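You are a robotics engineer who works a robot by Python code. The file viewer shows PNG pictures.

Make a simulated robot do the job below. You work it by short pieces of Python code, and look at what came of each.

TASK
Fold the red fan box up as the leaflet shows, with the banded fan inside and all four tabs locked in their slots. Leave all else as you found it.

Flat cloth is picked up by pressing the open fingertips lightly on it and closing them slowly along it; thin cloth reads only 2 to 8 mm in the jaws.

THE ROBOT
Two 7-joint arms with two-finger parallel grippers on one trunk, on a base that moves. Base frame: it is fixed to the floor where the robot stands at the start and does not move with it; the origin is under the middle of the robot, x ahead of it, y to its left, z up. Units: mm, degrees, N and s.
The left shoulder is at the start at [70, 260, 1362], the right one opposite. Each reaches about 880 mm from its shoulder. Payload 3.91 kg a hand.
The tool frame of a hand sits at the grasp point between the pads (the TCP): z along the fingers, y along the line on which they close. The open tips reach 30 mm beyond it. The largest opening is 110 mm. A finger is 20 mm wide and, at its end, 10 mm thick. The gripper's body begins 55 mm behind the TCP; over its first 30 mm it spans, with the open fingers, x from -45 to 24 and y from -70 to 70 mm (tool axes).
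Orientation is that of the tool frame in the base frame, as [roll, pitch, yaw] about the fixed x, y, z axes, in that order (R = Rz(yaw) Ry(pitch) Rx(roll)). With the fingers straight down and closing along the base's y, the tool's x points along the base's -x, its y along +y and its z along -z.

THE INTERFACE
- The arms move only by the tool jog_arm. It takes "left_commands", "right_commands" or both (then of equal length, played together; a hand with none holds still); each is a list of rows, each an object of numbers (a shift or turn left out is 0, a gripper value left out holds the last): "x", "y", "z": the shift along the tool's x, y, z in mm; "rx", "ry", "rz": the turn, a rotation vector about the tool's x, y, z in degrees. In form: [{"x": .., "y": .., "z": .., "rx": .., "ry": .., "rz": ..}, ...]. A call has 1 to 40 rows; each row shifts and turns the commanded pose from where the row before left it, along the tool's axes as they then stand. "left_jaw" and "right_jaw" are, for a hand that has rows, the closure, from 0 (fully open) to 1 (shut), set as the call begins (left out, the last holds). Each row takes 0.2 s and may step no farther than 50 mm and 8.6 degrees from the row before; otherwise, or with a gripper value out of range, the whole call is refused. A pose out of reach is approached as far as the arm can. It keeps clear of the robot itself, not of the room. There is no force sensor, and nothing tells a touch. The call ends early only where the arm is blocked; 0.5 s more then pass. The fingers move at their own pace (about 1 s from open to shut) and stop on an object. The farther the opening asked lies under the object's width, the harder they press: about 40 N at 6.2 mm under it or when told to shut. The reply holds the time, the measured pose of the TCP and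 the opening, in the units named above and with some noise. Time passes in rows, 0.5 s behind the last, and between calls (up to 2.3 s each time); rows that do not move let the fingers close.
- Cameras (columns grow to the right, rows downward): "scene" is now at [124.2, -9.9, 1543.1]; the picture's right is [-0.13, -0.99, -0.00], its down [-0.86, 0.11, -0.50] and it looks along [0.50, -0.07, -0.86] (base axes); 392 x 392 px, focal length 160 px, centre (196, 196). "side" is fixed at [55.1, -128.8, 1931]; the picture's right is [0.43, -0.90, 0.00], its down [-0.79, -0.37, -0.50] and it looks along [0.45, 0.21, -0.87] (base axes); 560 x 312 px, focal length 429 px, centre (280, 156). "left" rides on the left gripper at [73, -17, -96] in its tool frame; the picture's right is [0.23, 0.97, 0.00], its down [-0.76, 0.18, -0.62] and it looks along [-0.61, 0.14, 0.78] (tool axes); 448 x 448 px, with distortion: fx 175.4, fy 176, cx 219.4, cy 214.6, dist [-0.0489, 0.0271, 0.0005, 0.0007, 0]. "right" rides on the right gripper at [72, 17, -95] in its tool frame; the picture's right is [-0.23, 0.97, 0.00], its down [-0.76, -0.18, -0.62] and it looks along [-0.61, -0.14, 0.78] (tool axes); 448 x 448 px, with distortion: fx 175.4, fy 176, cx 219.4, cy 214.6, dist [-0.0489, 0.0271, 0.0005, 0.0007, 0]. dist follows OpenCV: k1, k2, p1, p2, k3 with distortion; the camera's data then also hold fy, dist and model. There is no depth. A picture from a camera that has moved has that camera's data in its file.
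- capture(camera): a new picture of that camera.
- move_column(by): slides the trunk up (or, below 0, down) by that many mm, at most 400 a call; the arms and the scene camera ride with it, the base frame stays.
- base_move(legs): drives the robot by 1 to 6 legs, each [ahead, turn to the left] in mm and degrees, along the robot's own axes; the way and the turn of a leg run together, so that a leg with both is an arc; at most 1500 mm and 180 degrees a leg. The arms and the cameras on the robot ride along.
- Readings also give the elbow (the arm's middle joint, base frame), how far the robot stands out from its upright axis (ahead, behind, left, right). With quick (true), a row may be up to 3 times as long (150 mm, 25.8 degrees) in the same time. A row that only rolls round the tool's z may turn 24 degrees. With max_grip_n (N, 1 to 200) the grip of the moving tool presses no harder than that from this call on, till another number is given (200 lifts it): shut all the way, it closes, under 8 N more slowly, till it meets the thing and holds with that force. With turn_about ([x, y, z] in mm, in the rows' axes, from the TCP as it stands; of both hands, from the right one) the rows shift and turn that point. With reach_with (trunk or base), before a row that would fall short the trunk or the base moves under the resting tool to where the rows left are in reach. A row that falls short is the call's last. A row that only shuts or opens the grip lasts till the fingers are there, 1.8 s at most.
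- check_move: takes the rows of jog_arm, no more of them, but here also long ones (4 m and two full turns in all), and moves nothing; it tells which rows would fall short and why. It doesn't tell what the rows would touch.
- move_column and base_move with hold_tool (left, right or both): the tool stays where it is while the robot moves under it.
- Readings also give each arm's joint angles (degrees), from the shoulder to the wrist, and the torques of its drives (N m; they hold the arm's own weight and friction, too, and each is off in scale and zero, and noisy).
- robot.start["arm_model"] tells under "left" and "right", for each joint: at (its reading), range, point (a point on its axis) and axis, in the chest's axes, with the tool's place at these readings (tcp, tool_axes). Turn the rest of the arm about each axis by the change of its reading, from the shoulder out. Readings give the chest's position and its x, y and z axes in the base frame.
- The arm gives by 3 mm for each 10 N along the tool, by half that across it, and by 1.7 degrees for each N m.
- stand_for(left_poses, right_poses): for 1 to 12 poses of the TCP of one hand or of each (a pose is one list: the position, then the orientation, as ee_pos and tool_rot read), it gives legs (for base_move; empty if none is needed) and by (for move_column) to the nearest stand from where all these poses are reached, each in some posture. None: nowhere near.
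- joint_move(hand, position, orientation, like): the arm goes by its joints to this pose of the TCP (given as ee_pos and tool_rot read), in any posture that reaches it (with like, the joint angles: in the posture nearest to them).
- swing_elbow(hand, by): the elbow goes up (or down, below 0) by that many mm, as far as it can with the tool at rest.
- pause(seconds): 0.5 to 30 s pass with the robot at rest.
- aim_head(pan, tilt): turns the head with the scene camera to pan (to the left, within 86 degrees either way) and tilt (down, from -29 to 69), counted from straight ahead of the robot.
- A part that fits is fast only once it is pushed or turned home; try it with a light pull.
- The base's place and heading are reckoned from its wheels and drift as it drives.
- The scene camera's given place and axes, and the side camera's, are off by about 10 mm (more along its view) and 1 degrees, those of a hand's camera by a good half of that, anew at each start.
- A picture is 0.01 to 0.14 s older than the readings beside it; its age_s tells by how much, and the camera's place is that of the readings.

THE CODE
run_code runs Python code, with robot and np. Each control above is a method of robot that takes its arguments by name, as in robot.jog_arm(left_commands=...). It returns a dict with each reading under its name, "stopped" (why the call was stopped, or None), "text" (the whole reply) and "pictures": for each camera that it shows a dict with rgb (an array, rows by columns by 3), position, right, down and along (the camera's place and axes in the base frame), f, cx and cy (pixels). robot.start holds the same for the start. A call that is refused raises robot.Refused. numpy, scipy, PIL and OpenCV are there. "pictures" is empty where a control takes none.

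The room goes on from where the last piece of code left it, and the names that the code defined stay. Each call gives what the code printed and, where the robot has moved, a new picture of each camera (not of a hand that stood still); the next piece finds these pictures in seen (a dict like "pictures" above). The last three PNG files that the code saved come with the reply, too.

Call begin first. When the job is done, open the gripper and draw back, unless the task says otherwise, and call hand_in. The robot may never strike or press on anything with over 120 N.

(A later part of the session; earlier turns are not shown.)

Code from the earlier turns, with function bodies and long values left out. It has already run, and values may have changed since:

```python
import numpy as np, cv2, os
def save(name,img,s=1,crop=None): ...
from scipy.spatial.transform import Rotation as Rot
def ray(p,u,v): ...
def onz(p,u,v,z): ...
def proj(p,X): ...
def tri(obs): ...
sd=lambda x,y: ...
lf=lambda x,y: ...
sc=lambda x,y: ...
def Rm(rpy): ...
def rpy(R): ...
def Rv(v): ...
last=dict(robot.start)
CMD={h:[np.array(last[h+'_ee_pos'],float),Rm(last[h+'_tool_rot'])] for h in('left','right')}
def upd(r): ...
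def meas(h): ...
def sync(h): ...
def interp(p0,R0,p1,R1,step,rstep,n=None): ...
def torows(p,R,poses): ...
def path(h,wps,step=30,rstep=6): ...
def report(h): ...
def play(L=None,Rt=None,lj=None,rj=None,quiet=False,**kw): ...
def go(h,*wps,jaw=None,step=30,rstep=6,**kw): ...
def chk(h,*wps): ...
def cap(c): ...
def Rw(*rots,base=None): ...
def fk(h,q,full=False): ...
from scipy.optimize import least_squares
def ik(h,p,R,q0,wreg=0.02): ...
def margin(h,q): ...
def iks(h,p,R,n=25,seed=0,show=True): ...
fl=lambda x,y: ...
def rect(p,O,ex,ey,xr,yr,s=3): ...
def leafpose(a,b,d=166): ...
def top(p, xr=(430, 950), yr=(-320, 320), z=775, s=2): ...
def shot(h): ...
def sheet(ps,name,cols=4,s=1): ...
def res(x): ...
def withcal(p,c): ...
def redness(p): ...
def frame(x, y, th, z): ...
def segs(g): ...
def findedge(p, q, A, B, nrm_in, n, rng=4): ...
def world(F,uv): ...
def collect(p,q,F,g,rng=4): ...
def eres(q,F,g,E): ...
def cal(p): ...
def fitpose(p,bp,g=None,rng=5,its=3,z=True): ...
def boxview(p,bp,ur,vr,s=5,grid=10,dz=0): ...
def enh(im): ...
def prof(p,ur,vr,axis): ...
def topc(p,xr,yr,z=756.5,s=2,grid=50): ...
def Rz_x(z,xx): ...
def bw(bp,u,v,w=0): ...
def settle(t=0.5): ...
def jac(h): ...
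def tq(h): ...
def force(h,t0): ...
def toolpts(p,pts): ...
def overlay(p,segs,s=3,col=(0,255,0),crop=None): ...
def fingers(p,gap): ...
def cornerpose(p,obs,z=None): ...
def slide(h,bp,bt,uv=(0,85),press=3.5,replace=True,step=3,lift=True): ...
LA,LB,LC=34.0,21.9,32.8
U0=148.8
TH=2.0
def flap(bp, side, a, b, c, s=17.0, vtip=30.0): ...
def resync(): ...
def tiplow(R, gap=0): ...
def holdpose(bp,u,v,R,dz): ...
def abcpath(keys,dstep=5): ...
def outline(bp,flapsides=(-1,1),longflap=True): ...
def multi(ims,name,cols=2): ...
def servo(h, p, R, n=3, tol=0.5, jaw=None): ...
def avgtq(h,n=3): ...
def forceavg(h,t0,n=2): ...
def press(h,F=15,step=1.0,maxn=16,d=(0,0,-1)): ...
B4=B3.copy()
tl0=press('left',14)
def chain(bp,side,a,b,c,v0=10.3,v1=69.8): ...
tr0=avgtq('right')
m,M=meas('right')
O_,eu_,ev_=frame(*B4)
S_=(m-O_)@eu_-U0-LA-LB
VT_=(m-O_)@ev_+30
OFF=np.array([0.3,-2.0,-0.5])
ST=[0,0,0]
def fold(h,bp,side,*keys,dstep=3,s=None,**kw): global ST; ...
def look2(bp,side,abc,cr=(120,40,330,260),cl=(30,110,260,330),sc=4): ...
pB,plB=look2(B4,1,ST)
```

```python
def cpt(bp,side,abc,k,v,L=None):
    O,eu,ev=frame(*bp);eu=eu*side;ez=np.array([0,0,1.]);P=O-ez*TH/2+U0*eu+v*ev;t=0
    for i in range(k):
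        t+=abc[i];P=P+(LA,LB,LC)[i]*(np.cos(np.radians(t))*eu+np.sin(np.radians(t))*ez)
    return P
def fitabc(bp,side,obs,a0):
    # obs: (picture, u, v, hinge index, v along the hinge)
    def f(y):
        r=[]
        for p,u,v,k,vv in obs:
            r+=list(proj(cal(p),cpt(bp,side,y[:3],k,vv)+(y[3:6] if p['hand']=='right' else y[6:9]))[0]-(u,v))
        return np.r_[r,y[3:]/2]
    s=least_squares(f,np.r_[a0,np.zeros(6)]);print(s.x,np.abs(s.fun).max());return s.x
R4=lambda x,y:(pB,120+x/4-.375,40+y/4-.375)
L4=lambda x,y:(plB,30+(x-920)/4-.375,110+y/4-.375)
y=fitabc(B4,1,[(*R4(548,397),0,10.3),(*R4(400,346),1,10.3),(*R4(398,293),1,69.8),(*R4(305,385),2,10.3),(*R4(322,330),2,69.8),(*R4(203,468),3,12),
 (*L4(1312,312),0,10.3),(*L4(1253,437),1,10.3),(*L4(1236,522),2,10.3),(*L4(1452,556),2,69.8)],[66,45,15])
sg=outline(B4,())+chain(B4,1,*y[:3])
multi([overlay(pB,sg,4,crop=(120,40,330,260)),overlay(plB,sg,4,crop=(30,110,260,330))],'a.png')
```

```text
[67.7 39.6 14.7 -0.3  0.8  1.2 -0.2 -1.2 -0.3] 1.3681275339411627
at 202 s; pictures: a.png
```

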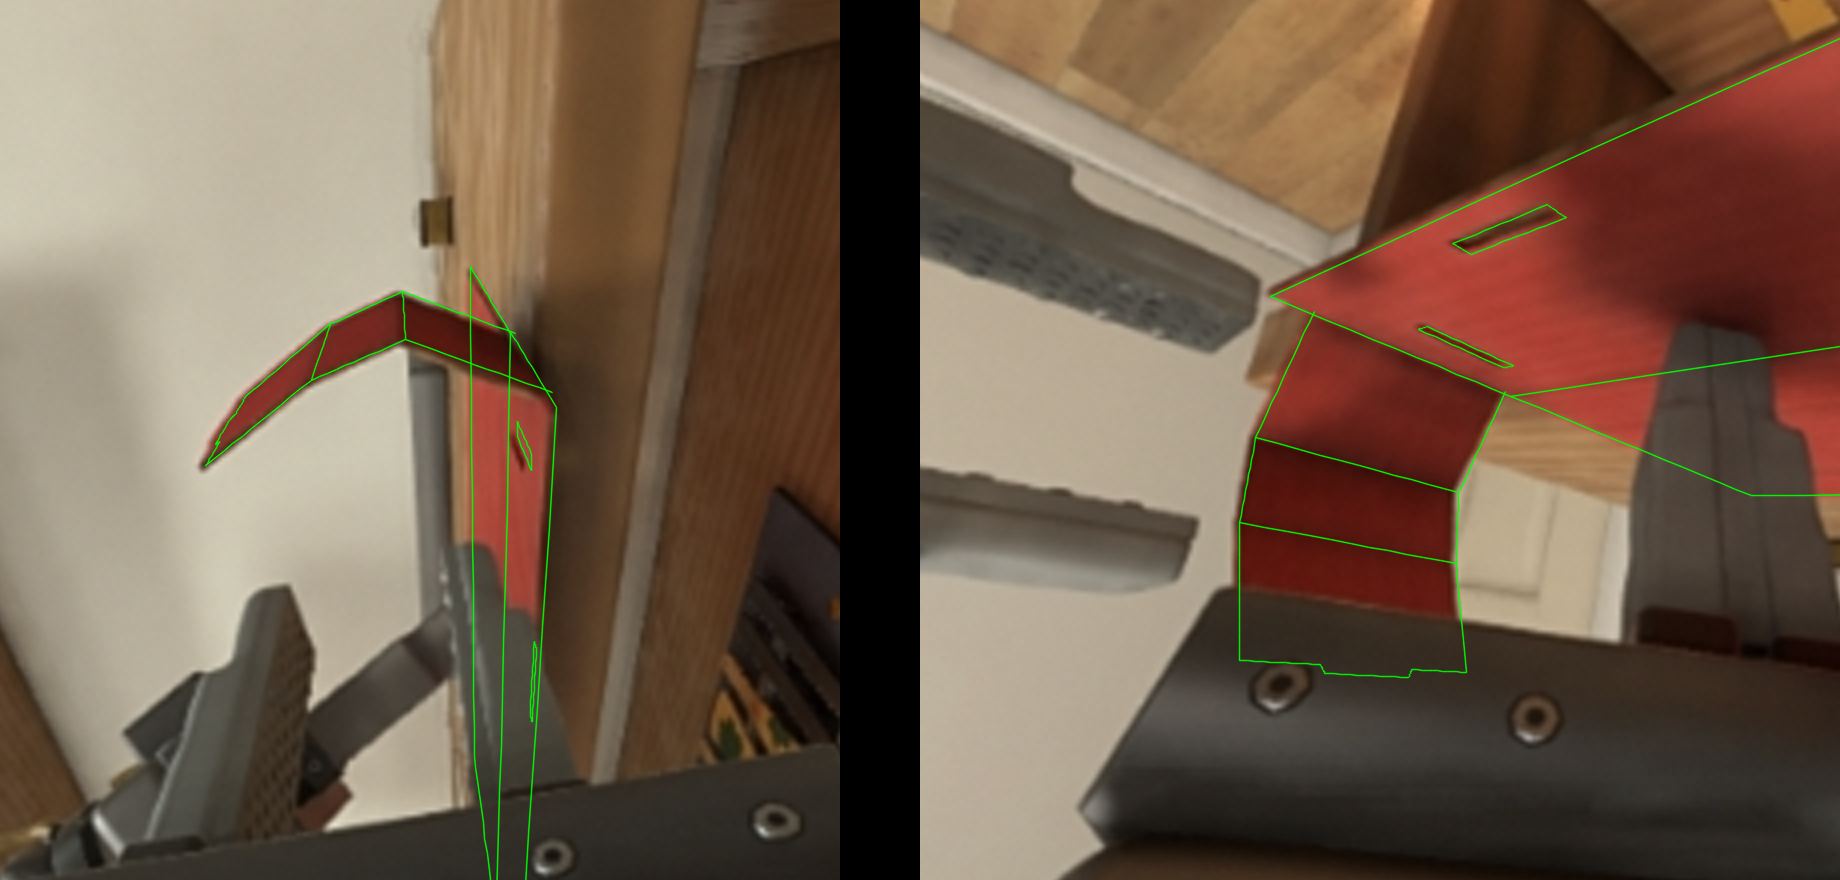

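```python
ST=[67.7,39.6,14.7];S_=17.5;VT_=28
def fp(bp,side,abc,**k):
    p,R=flap(bp,side,*abc,**{**dict(s=S_,vtip=VT_),**k});return p+OFF,R
go('right',fp(B4,1,ST,vtip=-12),step=10,rstep=6,jaw=0.78)
go('right',fp(B4,1,ST),step=6);settle()
m,M=meas('right');p,R=flap(B4,1,*ST,s=S_,vtip=VT_);print(m-p,R.T@(m-p))
look2(B4,1,ST);
```

```text
right pos [ 313.2 -144.3  827.9] err [-0.8  3.1  1.7] roterr [ 0.7 -0.2  0. ] gap 24.2 q [ -4.5  15.1 -57.9  97.4  59.3   0.6 -22.5]
right pos [ 353.4 -145.8  827.8] err [-0.6  2.1  1.6] roterr [ 0.6 -0.3  0. ] gap 24.2 q [ -0.3  13.9 -55.7  93.3  56.3  -1.4 -20.3]
[-0.7 -0.1  1.1] [-0.8 -0.7 -0.7]
at 207 s; pictures: scene, right, side, a.png
```

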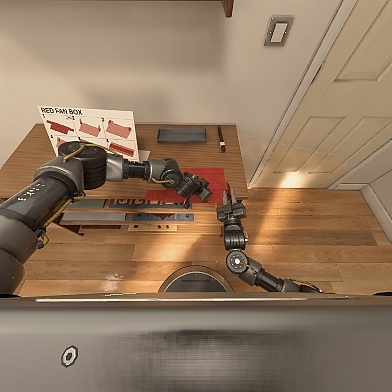

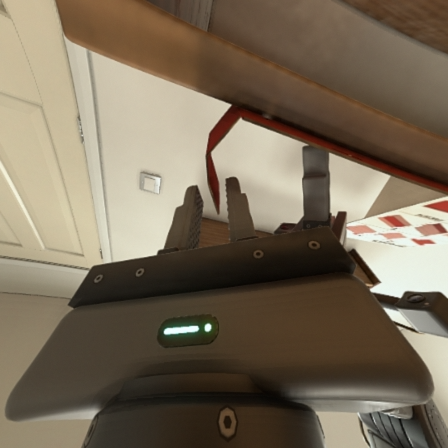

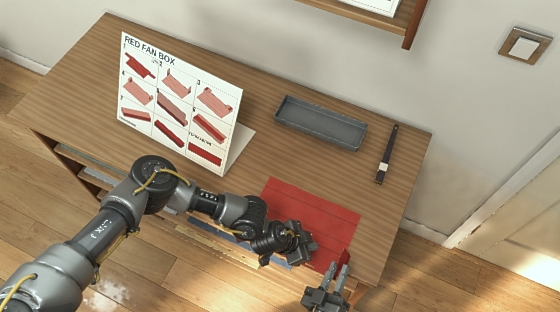

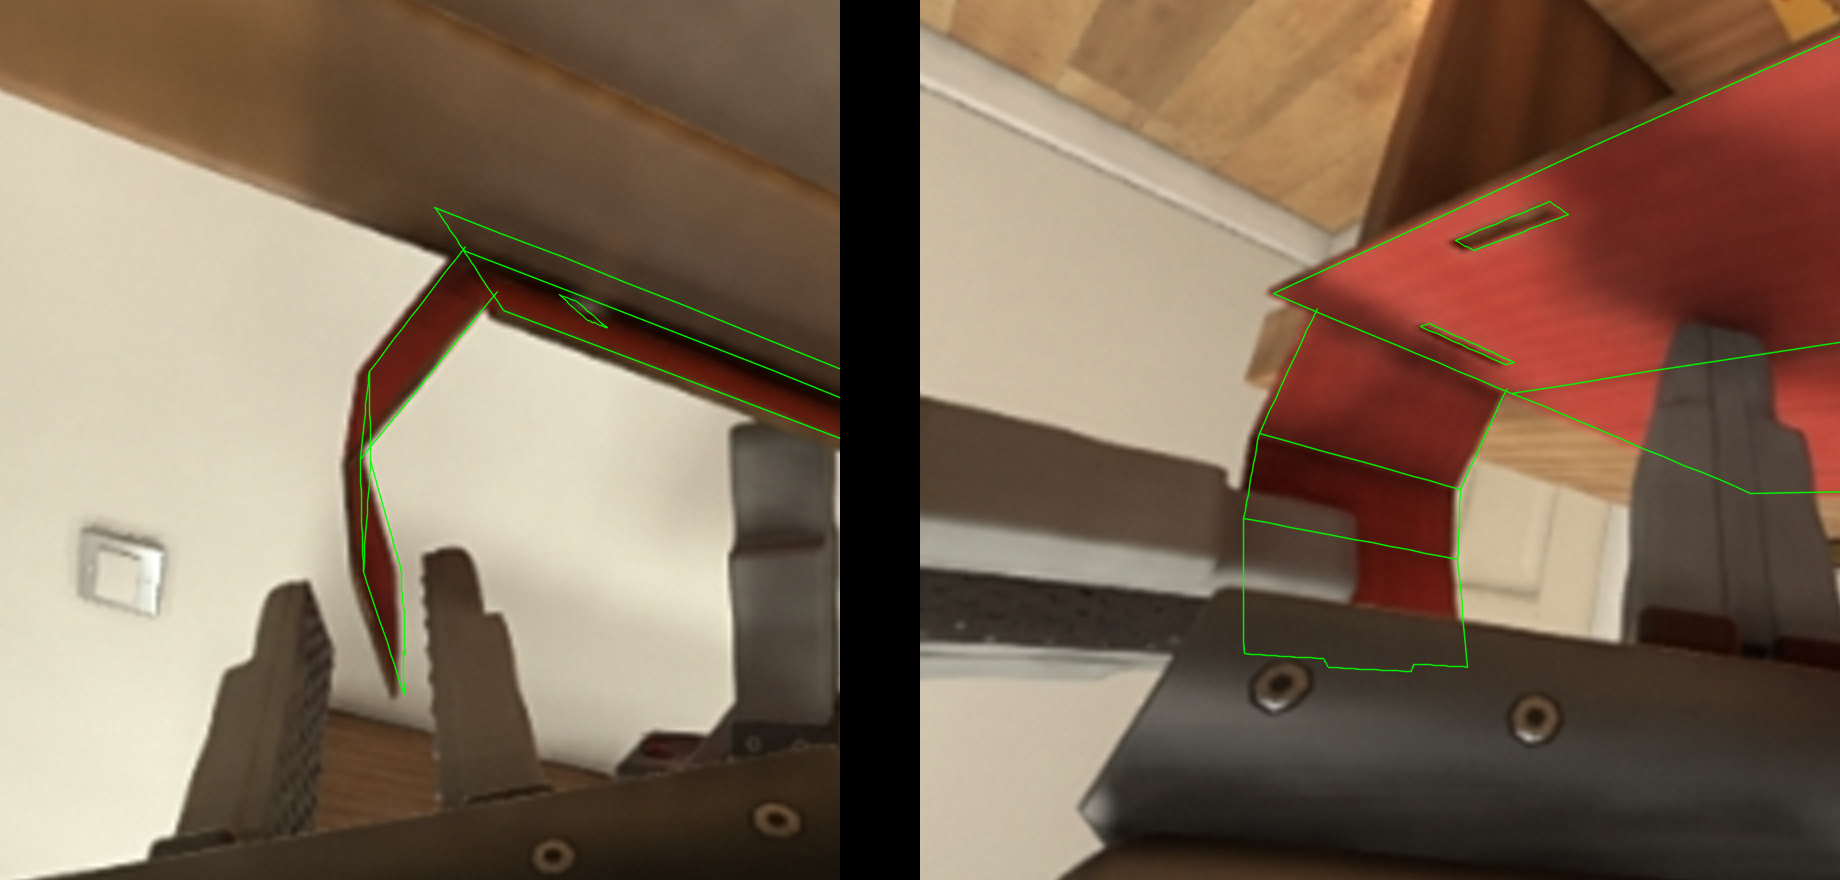

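```python
play(Rt=[tuple(CMD['right'])]*8,rj=1,max_grip_n=25)
B4[3]=761.0;OFF=np.array([0.5,-2.0,-1.1]);S_=17.7
K=[(119,40,10),(76,65,5),(75,119,1),(76,80,20),(76,76,112),(90,78,102),(90,90,90)]
chk('right',*[fp(B4,1,k) for k in abcpath([ST]+K,14)])
fold('right',B4,1,K[0]);print(forceavg('left',tl0))
look2(B4,1,ST);os.replace('a.png','b.png')
fold('right',B4,1,K[1],(75,110,2));print(forceavg('left',tl0))
look2(B4,1,ST);
```

```text
right pos [ 353.1 -146.2  827.4] err [-0.9  1.7  1.2] roterr [ 0.5 -0.1  0.1] gap 0.6 q [  0.3  14.3 -56.9  93.1  57.3  -2.  -19.8]
every row is in reach
[119, 40, 10] dev [-1.3 -1.6 -0.2] [ 0.6 -0.2  0.1] gap 0.6 q [  4.4   7.8 -64.3  81.1  63.8  -0.4 -62.6] tq [ 6.1 -4.3  0.8  8.3  0.2  1.1  0.1]
[ 0.3  0.6 15. ]
[75, 110, 2] dev [ 0.   1.1 -0.7] [ 0.6 -0.3  0.2] gap 0.6 q [  6.2  11.  -68.1  79.2  66.6  -1.7 -75.4] tq [ 6.  -2.8  1.   7.3  0.6  0.6  0.2]
[ 0.7  0.2 14.6]
at 223 s; pictures: scene, right, side, b.png, a.png
```

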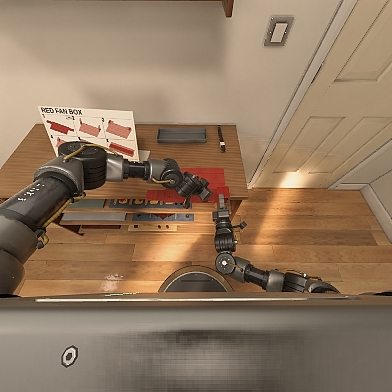

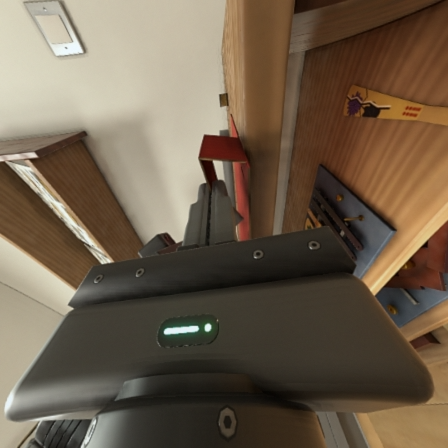

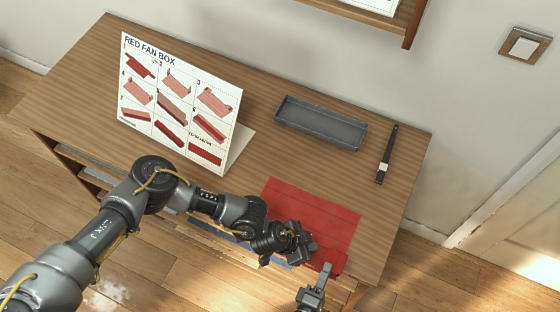

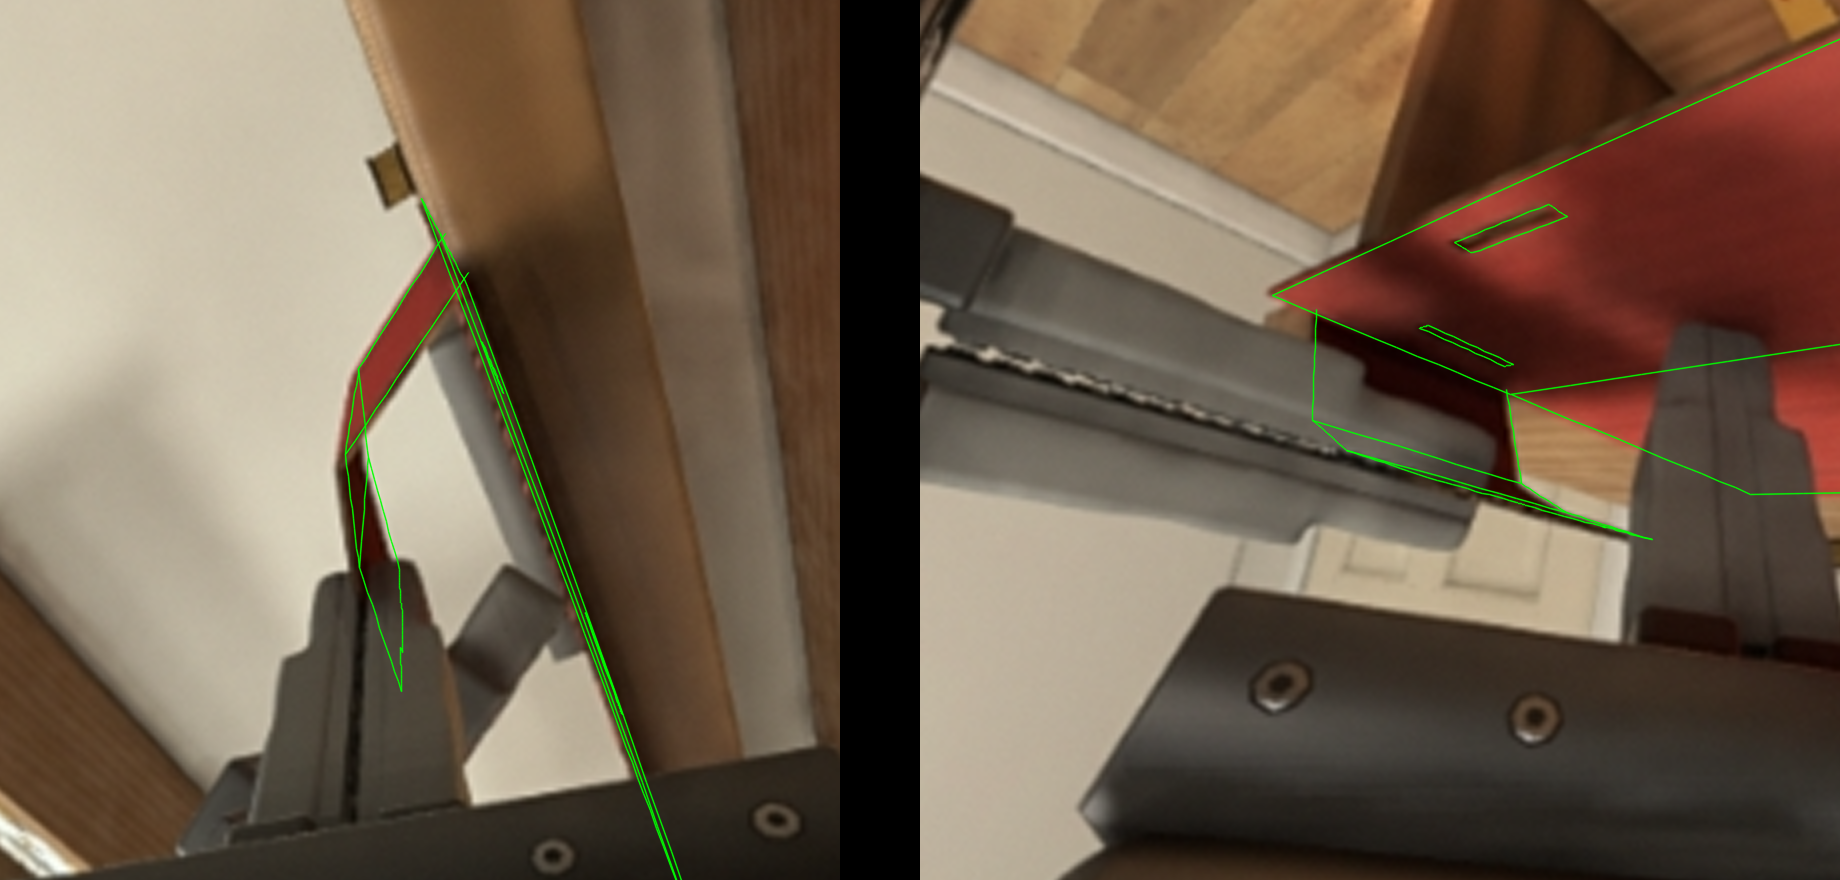

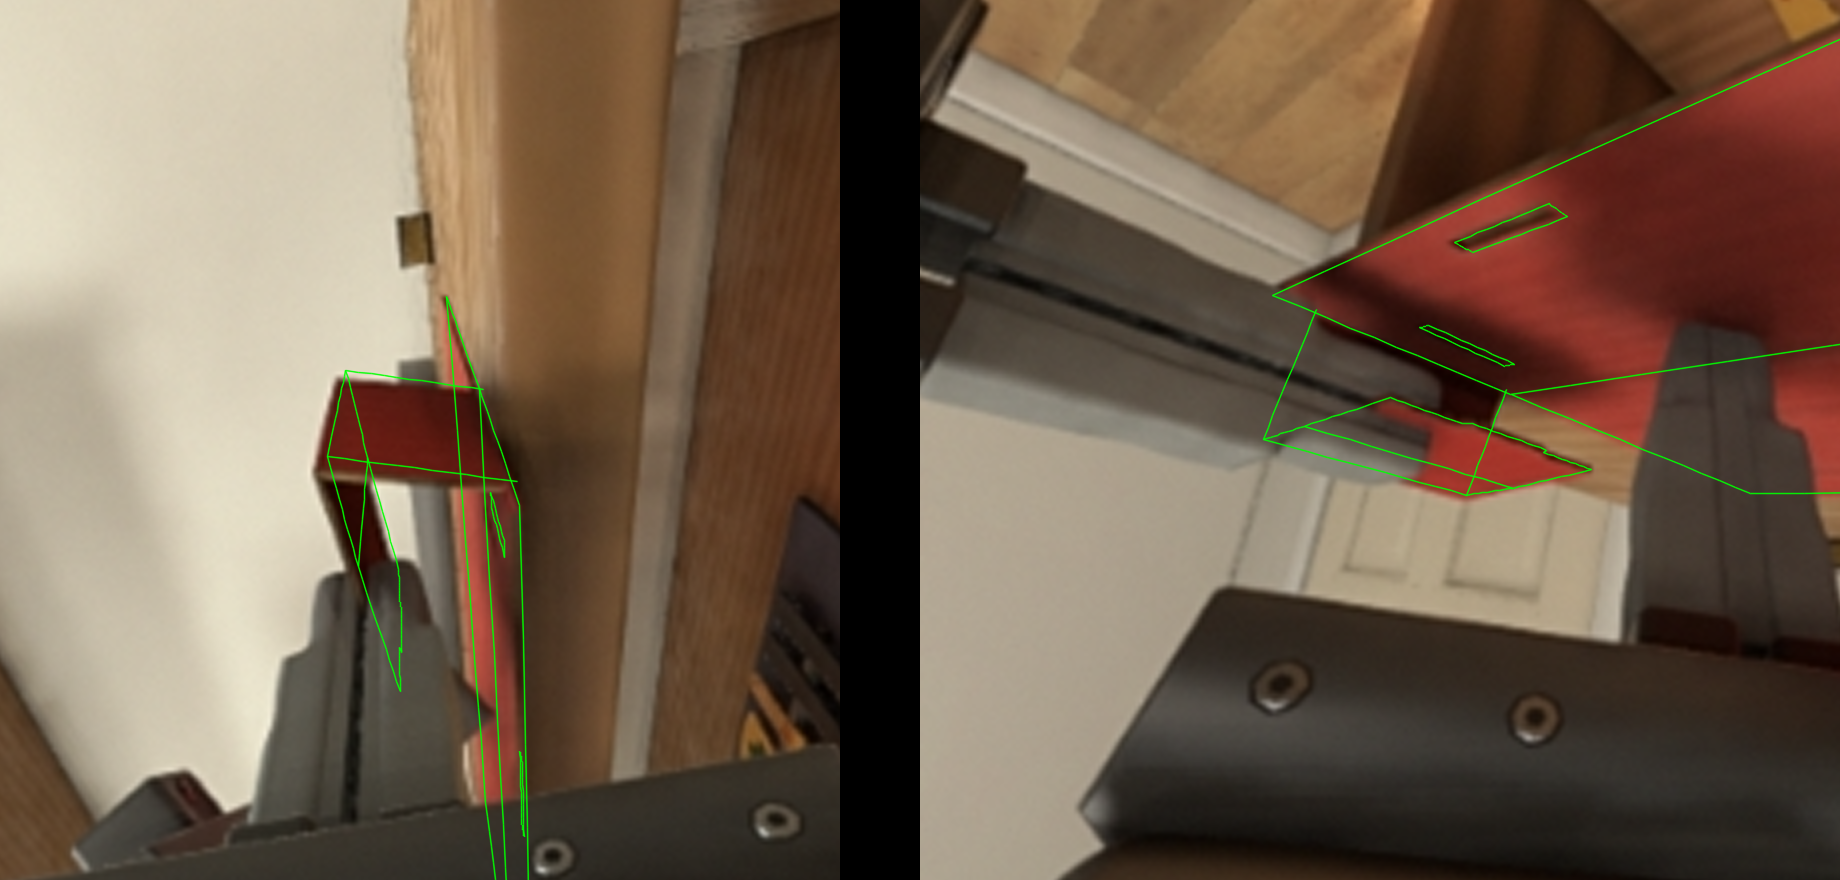

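```python
fold('right',B4,1,(75,118,1));print(forceavg('left',tl0,1))
fold('right',B4,1,(77,82,15),(77,77,112));print(forceavg('left',tl0,1))
look2(B4,1,ST);os.replace('a.png','b.png')
fold('right',B4,1,(90,76,104));print(forceavg('left',tl0,1))
pA,plA=look2(B4,1,ST,cr=(150,90,290,230),cl=(80,130,220,270),sc=6)
```

```text
[75, 118, 1] dev [-1.7  1.3 -0.1] [ 0.7 -0.3  0.2] gap 0.6 q [  6.6  10.9 -68.9  77.4  67.2  -1.6 -80.6] tq [ 5.3 -2.8  1.   6.9  0.7  0.5  0.2]
[ 1.1 -0.2 14.2]
[77, 77, 112] dev [-1.  -1.1  0.4] [0.8 0.1 0.2] gap 0.6 q [  10.8   14.7  -77.6   78.1   73.4   -7.5 -148.8] tq [ 7.5 -2.   1.9  7.1  1.1  0.9  0.1]
[ 0.8  0.2 14.9]
[90, 76, 104] dev [-0.9 -0.3 -0.8] [0.6 0.1 0.1] gap 0.6 q [  11.    13.3  -78.1   76.2   73.8   -7.3 -152.4] tq [ 7.  -1.7  1.8  7.1  0.9  1.   0.1]
[ 0.8  0.1 14.5]
at 238 s; pictures: scene, right, side, b.png, a.png
```

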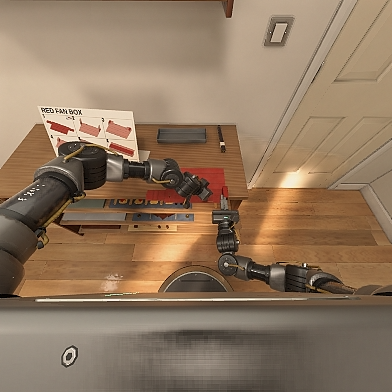

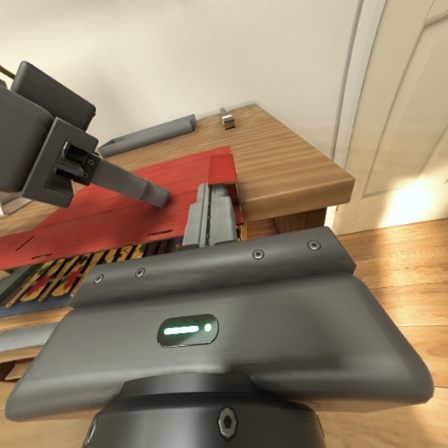

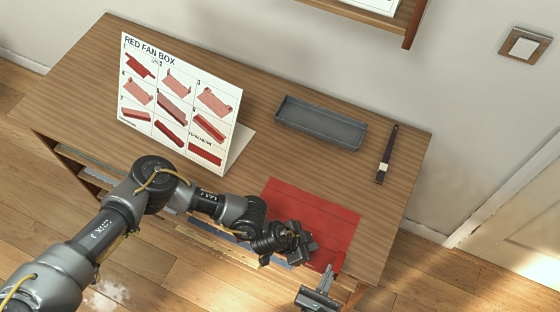

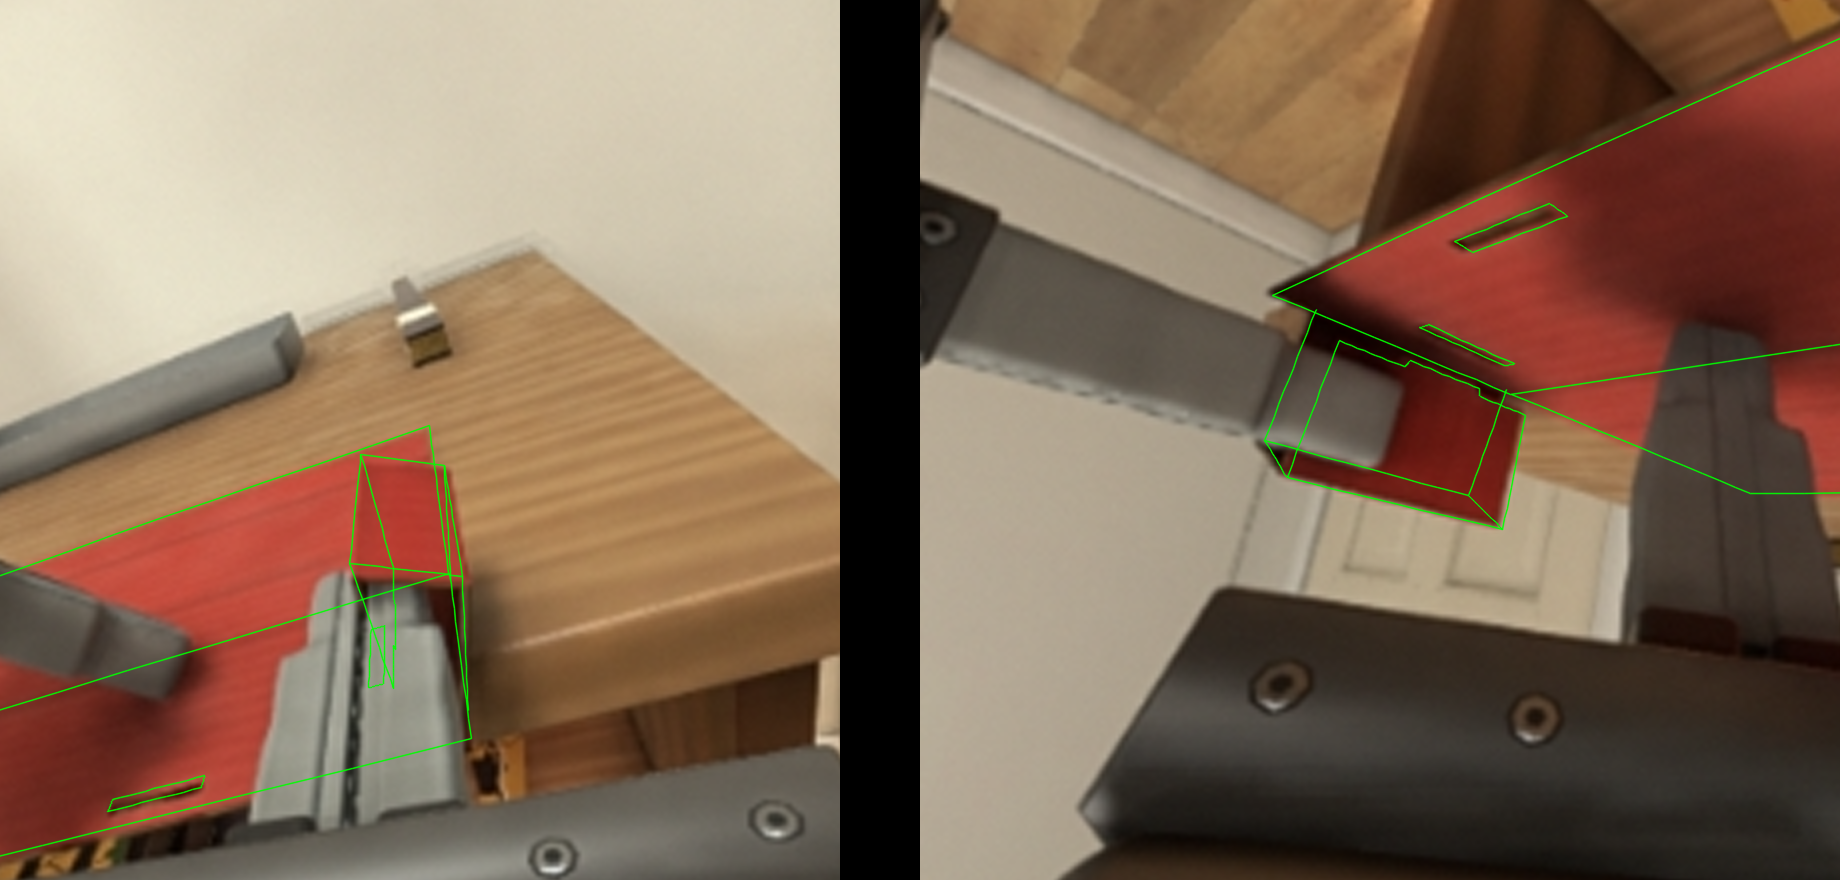

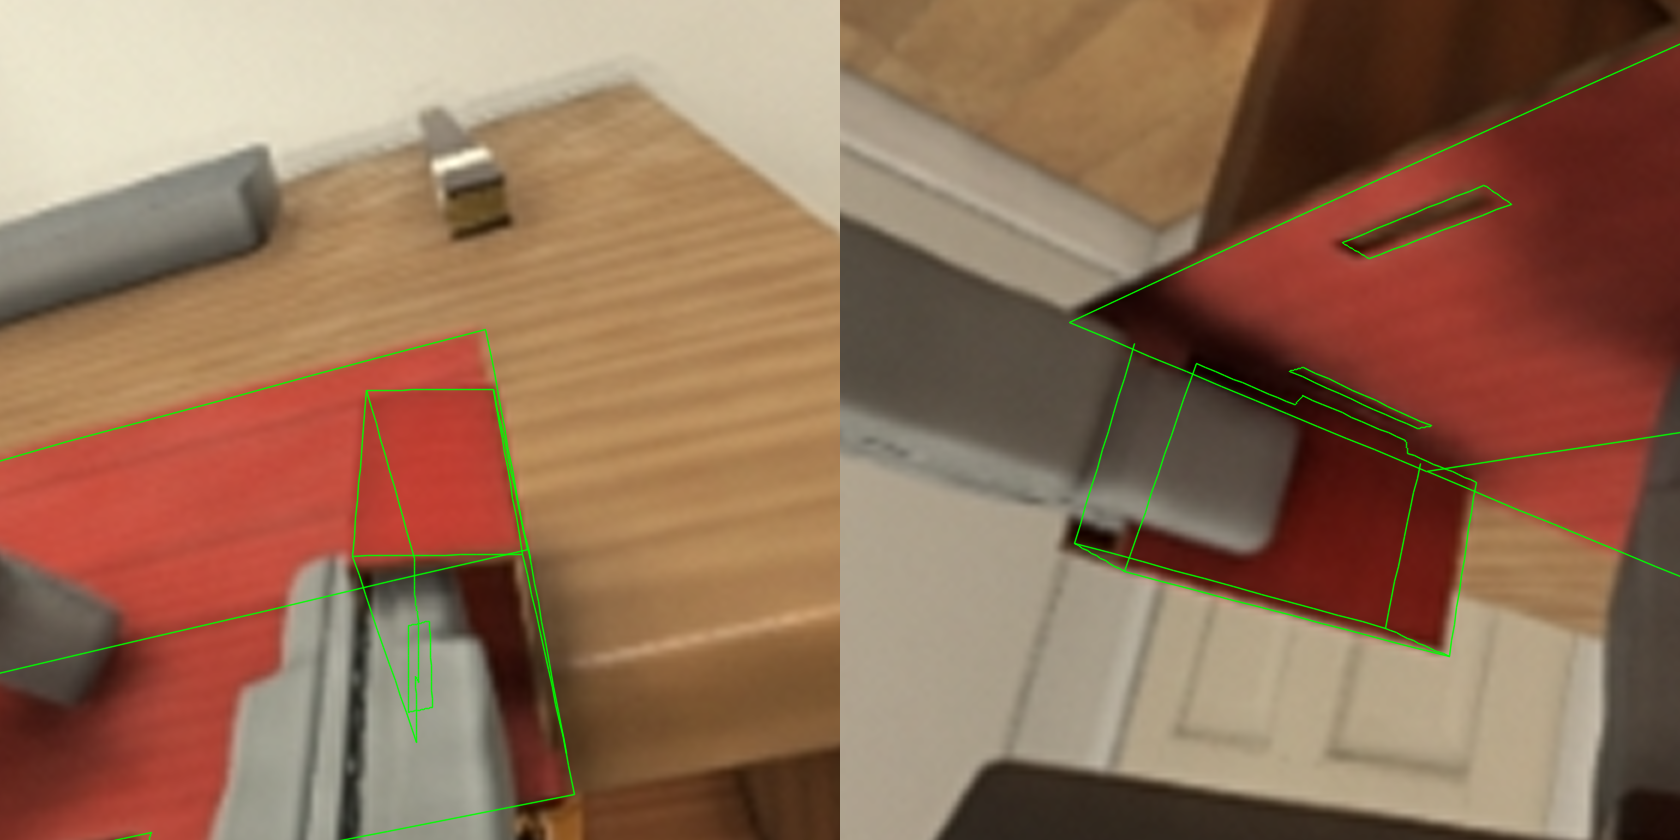

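```python
def bright(im,g=.55): return (255*(im/255.)**g).astype(np.uint8)
def multishot(h,n=4):
    ps=[shot(h) for i in range(n)];p=ps[0];p['rgb']=np.mean([q['rgb'] for q in ps],0).round().astype(np.uint8);return p
def zoom(p,crop,s=10,g=.55):
    x0,y0,x1,y1=crop;return cv2.resize(bright(p['rgb'][y0:y1,x0:x1],g),None,fx=s,fy=s,interpolation=cv2.INTER_CUBIC)
ims=[zoom(multishot('left'),(120,165,200,225))[::-1,::-1]]
tr1=avgtq('right')
print('target',flap(B4,1,90,90,90,s=S_,vtip=VT_)[0],'now',meas('right')[0])
for b in(82,86,90):
    fold('right',B4,1,(90,b,180-b));print(meas('right')[0],forceavg('right',tr1))
ims.append(zoom(multishot('left'),(120,165,200,225))[::-1,::-1])
for i in range(3):
    go('right',CMD['right'][0]-[0,0,.8],quiet=True);f=forceavg('right',tr1);print(meas('right')[0],f)
    if f[2]>5: break
ims.append(zoom(multishot('left'),(120,165,200,225))[::-1,::-1])
multi(ims,'a.png')
```

```text
target [ 354.  -126.8  776.3] now [ 353.  -127.9  780.8]
[90, 82, 98] dev [-0.8 -0.4  1.1] [0.6 0.  0.1] gap 0.6 q [  11.    12.9  -78.    75.5   73.7   -7.1 -152.1] tq [ 6.8 -2.2  1.7  7.2  1.   0.9  0.1]
[ 353.1 -127.5  780.4] [-0.4  0.   0.8]
[90, 86, 94] dev [-1.  -1.3  1.4] [0.5 0.  0.1] gap 0.6 q [  10.9   12.9  -78.    75.2   73.7   -7.  -151.9] tq [ 6.6 -2.4  1.4  6.6  0.7  0.7  0.1]
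[ 353.  -128.2  779.2] [ 0.8 -0.5  1.7]
[90, 90, 90] dev [-1.1 -1.2  2.6] [ 0.6 -0.1  0.1] gap 0.6 q [  10.9   12.8  -77.9   74.8   73.7   -6.7 -151.7] tq [ 4.6 -1.3  0.6  5.6 -0.1 -0.2  0.2]
[ 352.9 -128.   778.9] [-0.1 -0.9  7.1]
[ 352.9 -127.9  778.8] [-0.  -0.7  9.1]
at 247 s; pictures: scene, right, side, a.png
```

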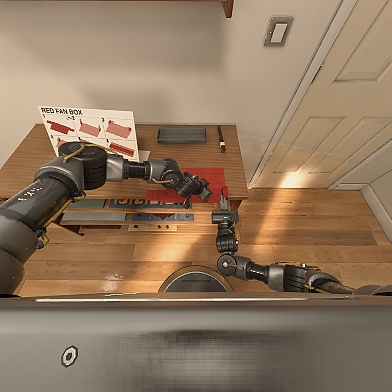

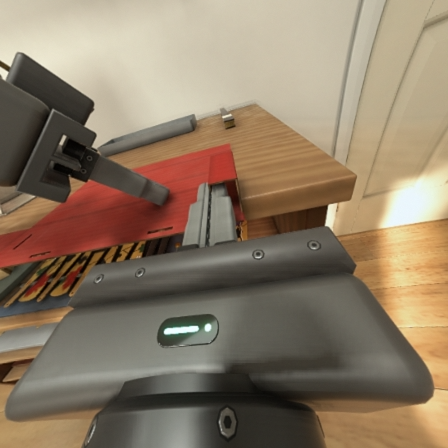

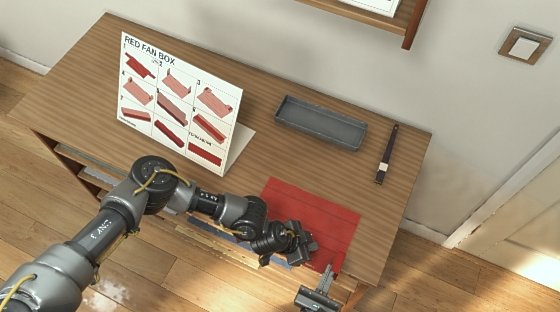

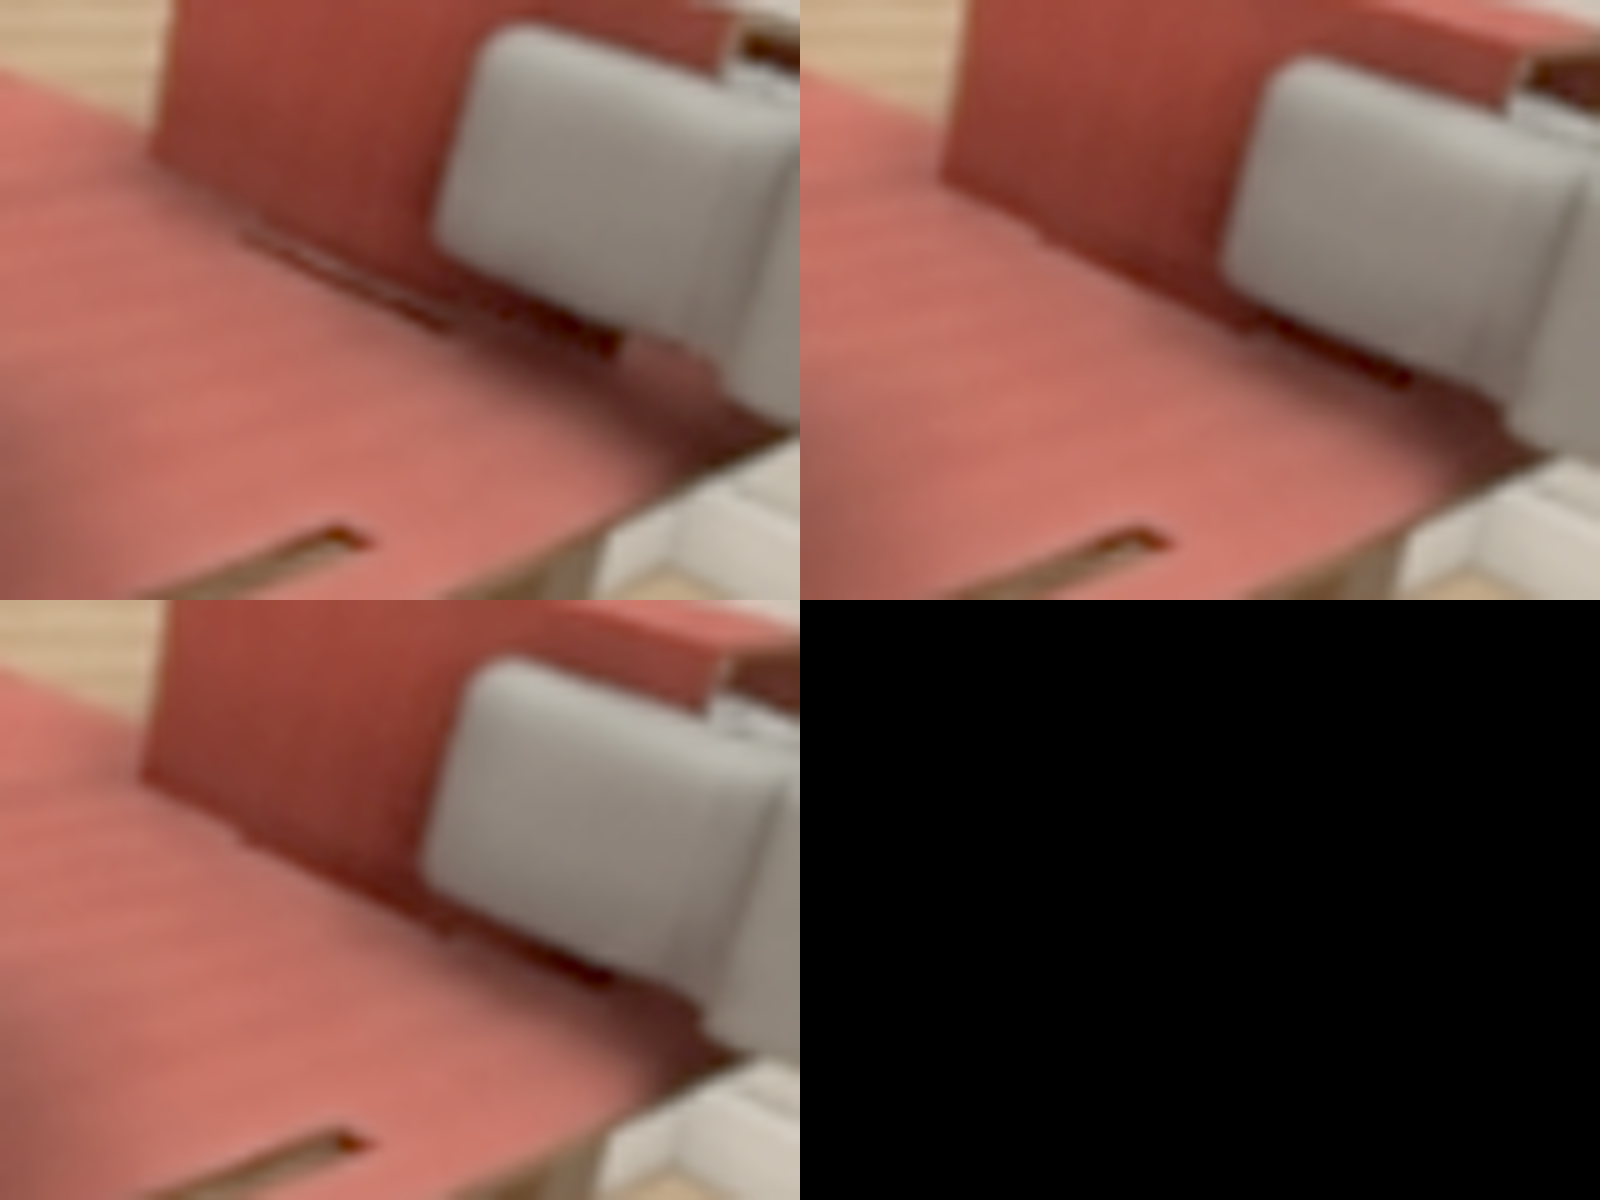

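```python
pl=multishot('left')
def ov(p,sg,crop,s=12,g=.55,flip=False,col=(0,255,0)):
    q=dict(p);q['rgb']=bright(p['rgb'],g);im=overlay(q,sg,s,col,crop=crop)
    return np.ascontiguousarray(im[::-1,::-1]) if flip else im
Bl=B4.copy();Bl[0]-=0.6
sg=outline(Bl,())+chain(Bl,1,90,90,90)
multi([ov(pl,sg,(110,165,200,260),9,flip=True),zoom(pl,(110,165,200,260),9)[::-1,::-1]],'a.png')
```

```text
at 247 s; pictures: a.png
```

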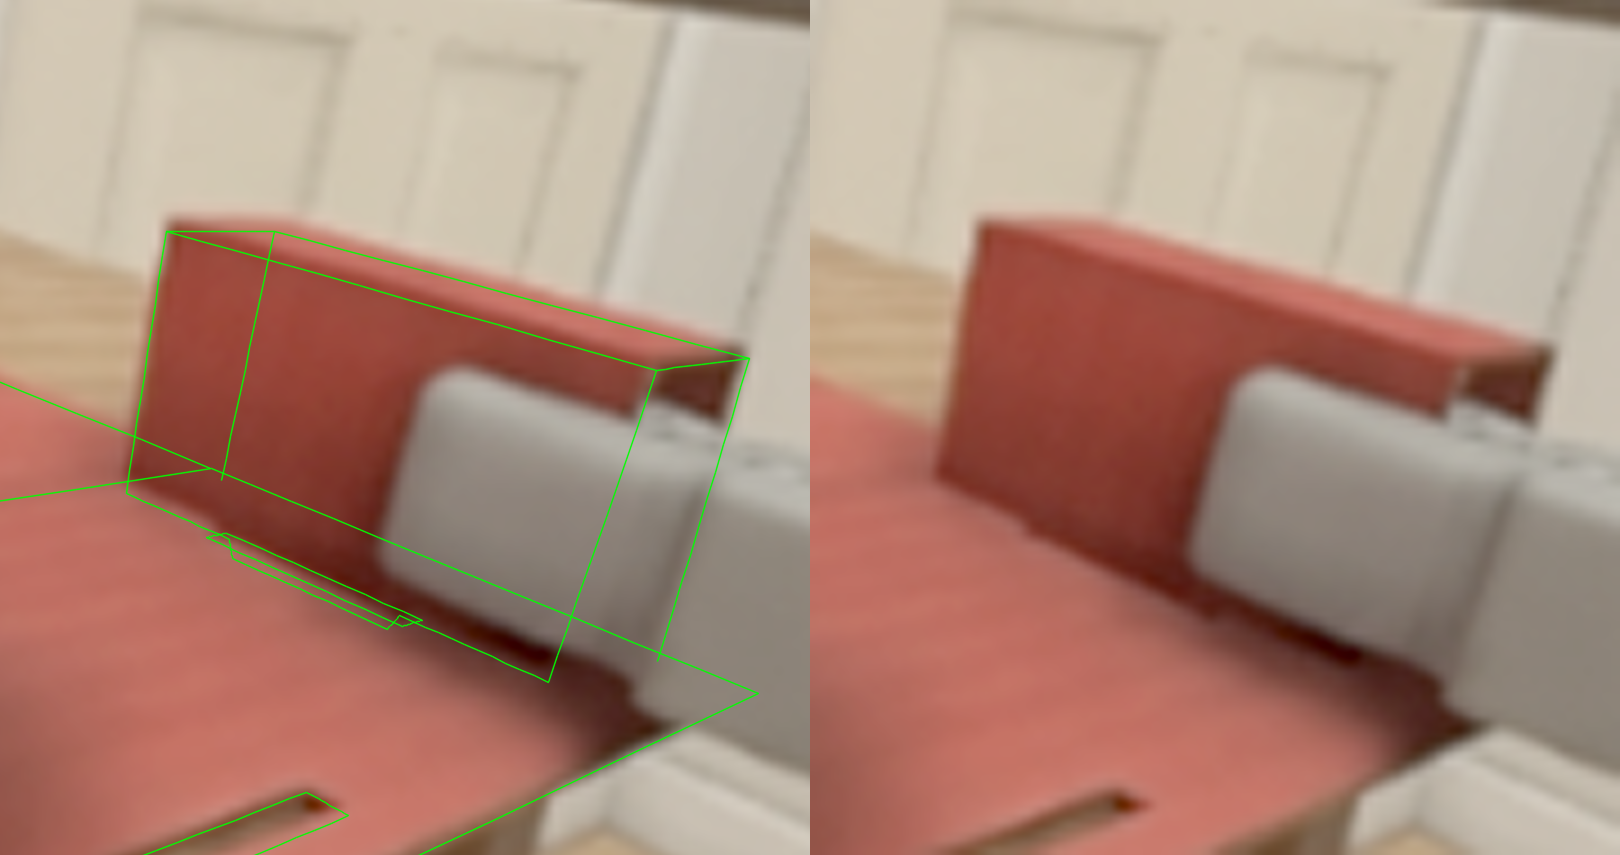

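```python
go('right',CMD['right'][0]+[0,0,1.3],quiet=True);print(meas('right')[0],forceavg('right',tr1))
c0=CMD['right'][0].copy()
for dy in(1,2,3,4,2,0,-1,-2,-3,0,1):
    go('right',c0+[0,dy,0],quiet=True);f=forceavg('right',tr1);print(dy,meas('right')[0],f)
pl=multishot('left')
multi([ov(pl,sg,(110,165,200,260),9,flip=True),zoom(pl,(110,165,200,260),9)[::-1,::-1]],'a.png')
```

```text
[ 352.9 -127.9  778.9] [-0.1 -1.   7.5]
1 [ 353.  -127.8  778.9] [-2.3 -3.   8. ]
2 [ 353.1 -127.7  779. ] [-0.1 -4.5  4.9]
3 [ 354.  -127.1  778.8] [-1.4 -6.7  7.9]
4 [ 354.  -126.8  778.8] [-0.9 -7.1  7.8]
2 [ 354.  -126.8  778.8] [-0.5 -2.9  7.4]
0 [ 354.1 -126.8  778.8] [0.2 1.1 6.4]
-1 [ 354.1 -127.   778.8] [-1.8  2.7  6.7]
-2 [ 354.2 -127.   778.8] [-2.4  2.1  7.5]
-3 [ 354.3 -127.3  778.8] [-1.3  4.6  6.1]
0 [ 354.3 -127.2  778.8] [-0.5 -0.8  6.8]
1 [ 354.3 -127.2  778.8] [-0.7 -2.7  5.2]
at 264 s; pictures: scene, right, side, a.png
```

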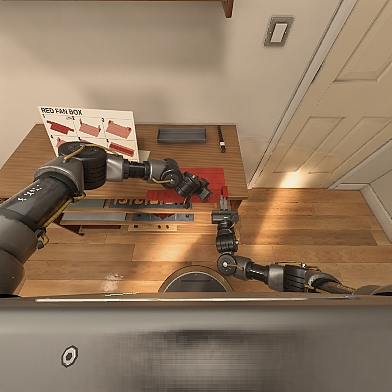

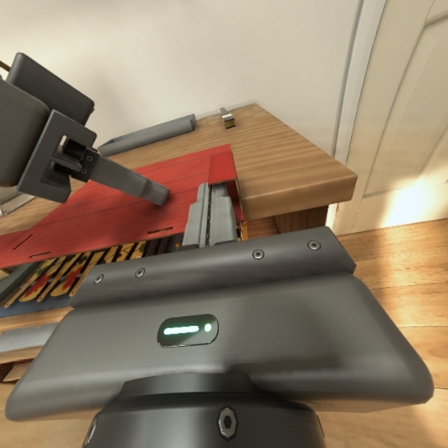

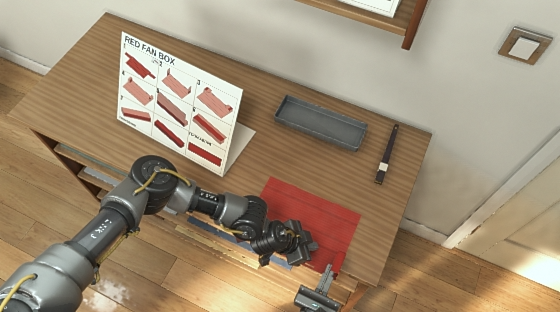

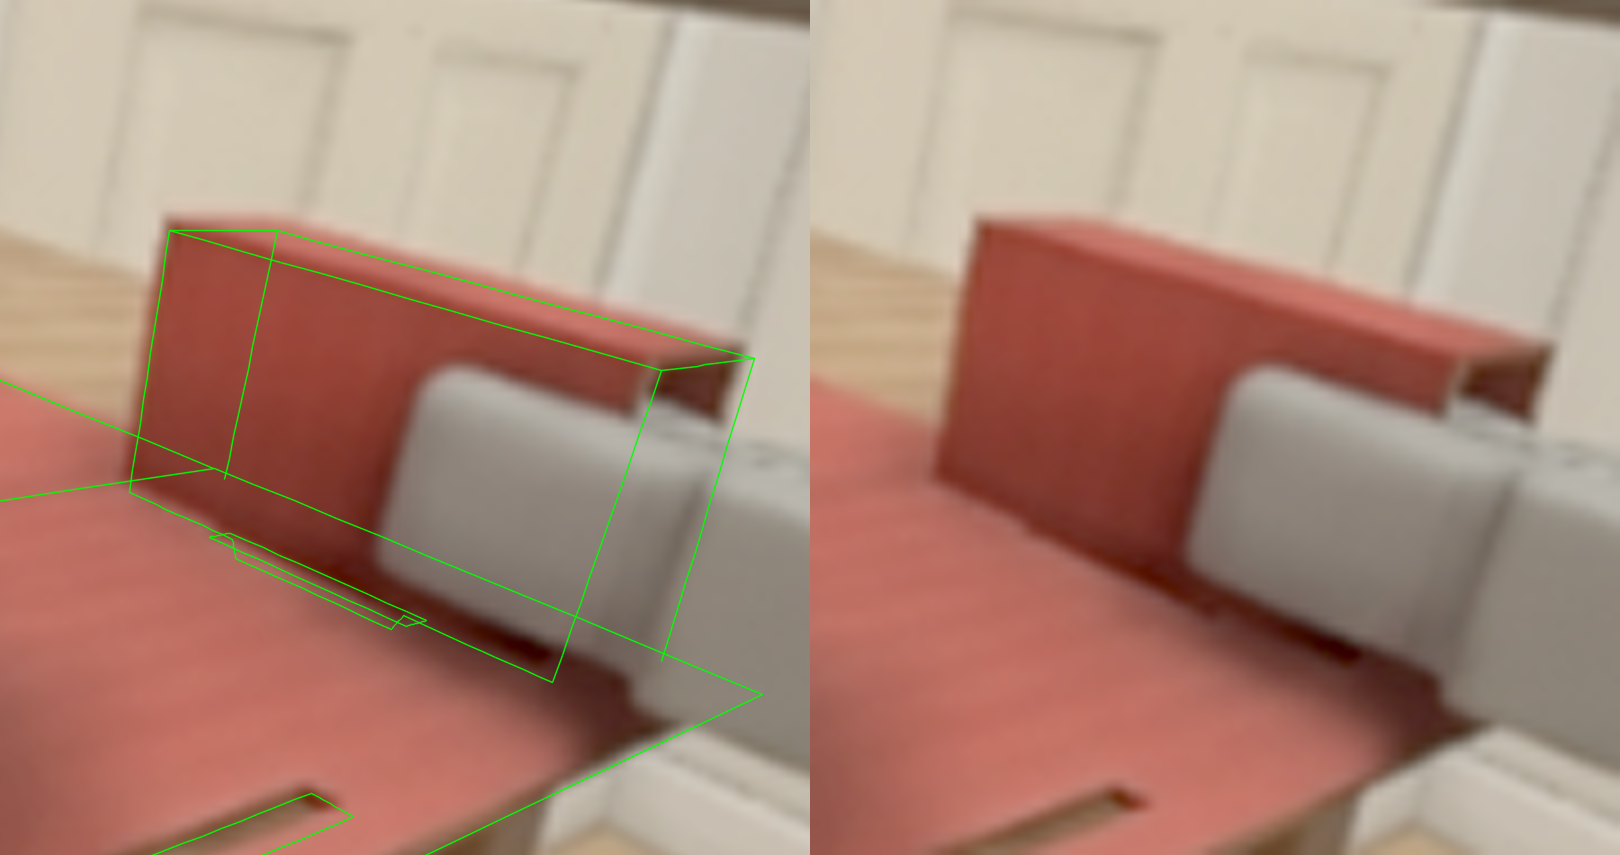

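```python
for i in range(6):
    go('right',CMD['right'][0]+[0,0,.7],quiet=True);f=forceavg('right',tr1,3);print(CMD['right'][0],meas('right')[0],f)
    if f[2]<1.5 or meas('right')[0][2]>779.2: break
c0=CMD['right'][0].copy()
for dy in(1.5,3,0,-2,-4,-5,-1):
    go('right',c0+[0,dy,0],quiet=True);f=forceavg('right',tr1,3);print(dy,meas('right')[0],f)
```

```text
[ 354.5 -127.8  776.4] [ 354.3 -127.1  778.8] [ 0.5 -2.4  4.1]
[ 354.5 -127.8  777.1] [ 354.3 -127.1  778.9] [ 0.6 -0.8  1.2]
1.5 [ 354.3 -126.9  778.9] [-0.3 -4.9  1.8]
3 [ 353.1 -125.6  778.6] [-1.3 -7.   5.3]
0 [ 353.1 -125.6  778.7] [ 0.5 -1.   1.3]
-2 [ 352.7 -126.2  779.3] [0.9 2.8 0.9]
-4 [ 353.3 -128.7  779.4] [1.2 5.8 0.7]
-5 [ 353.3 -129.   779.4] [2.  7.3 0.1]
-1 [ 353.3 -128.8  779.3] [0.5 0.3 1.3]
at 282 s; pictures: scene, right, side
```

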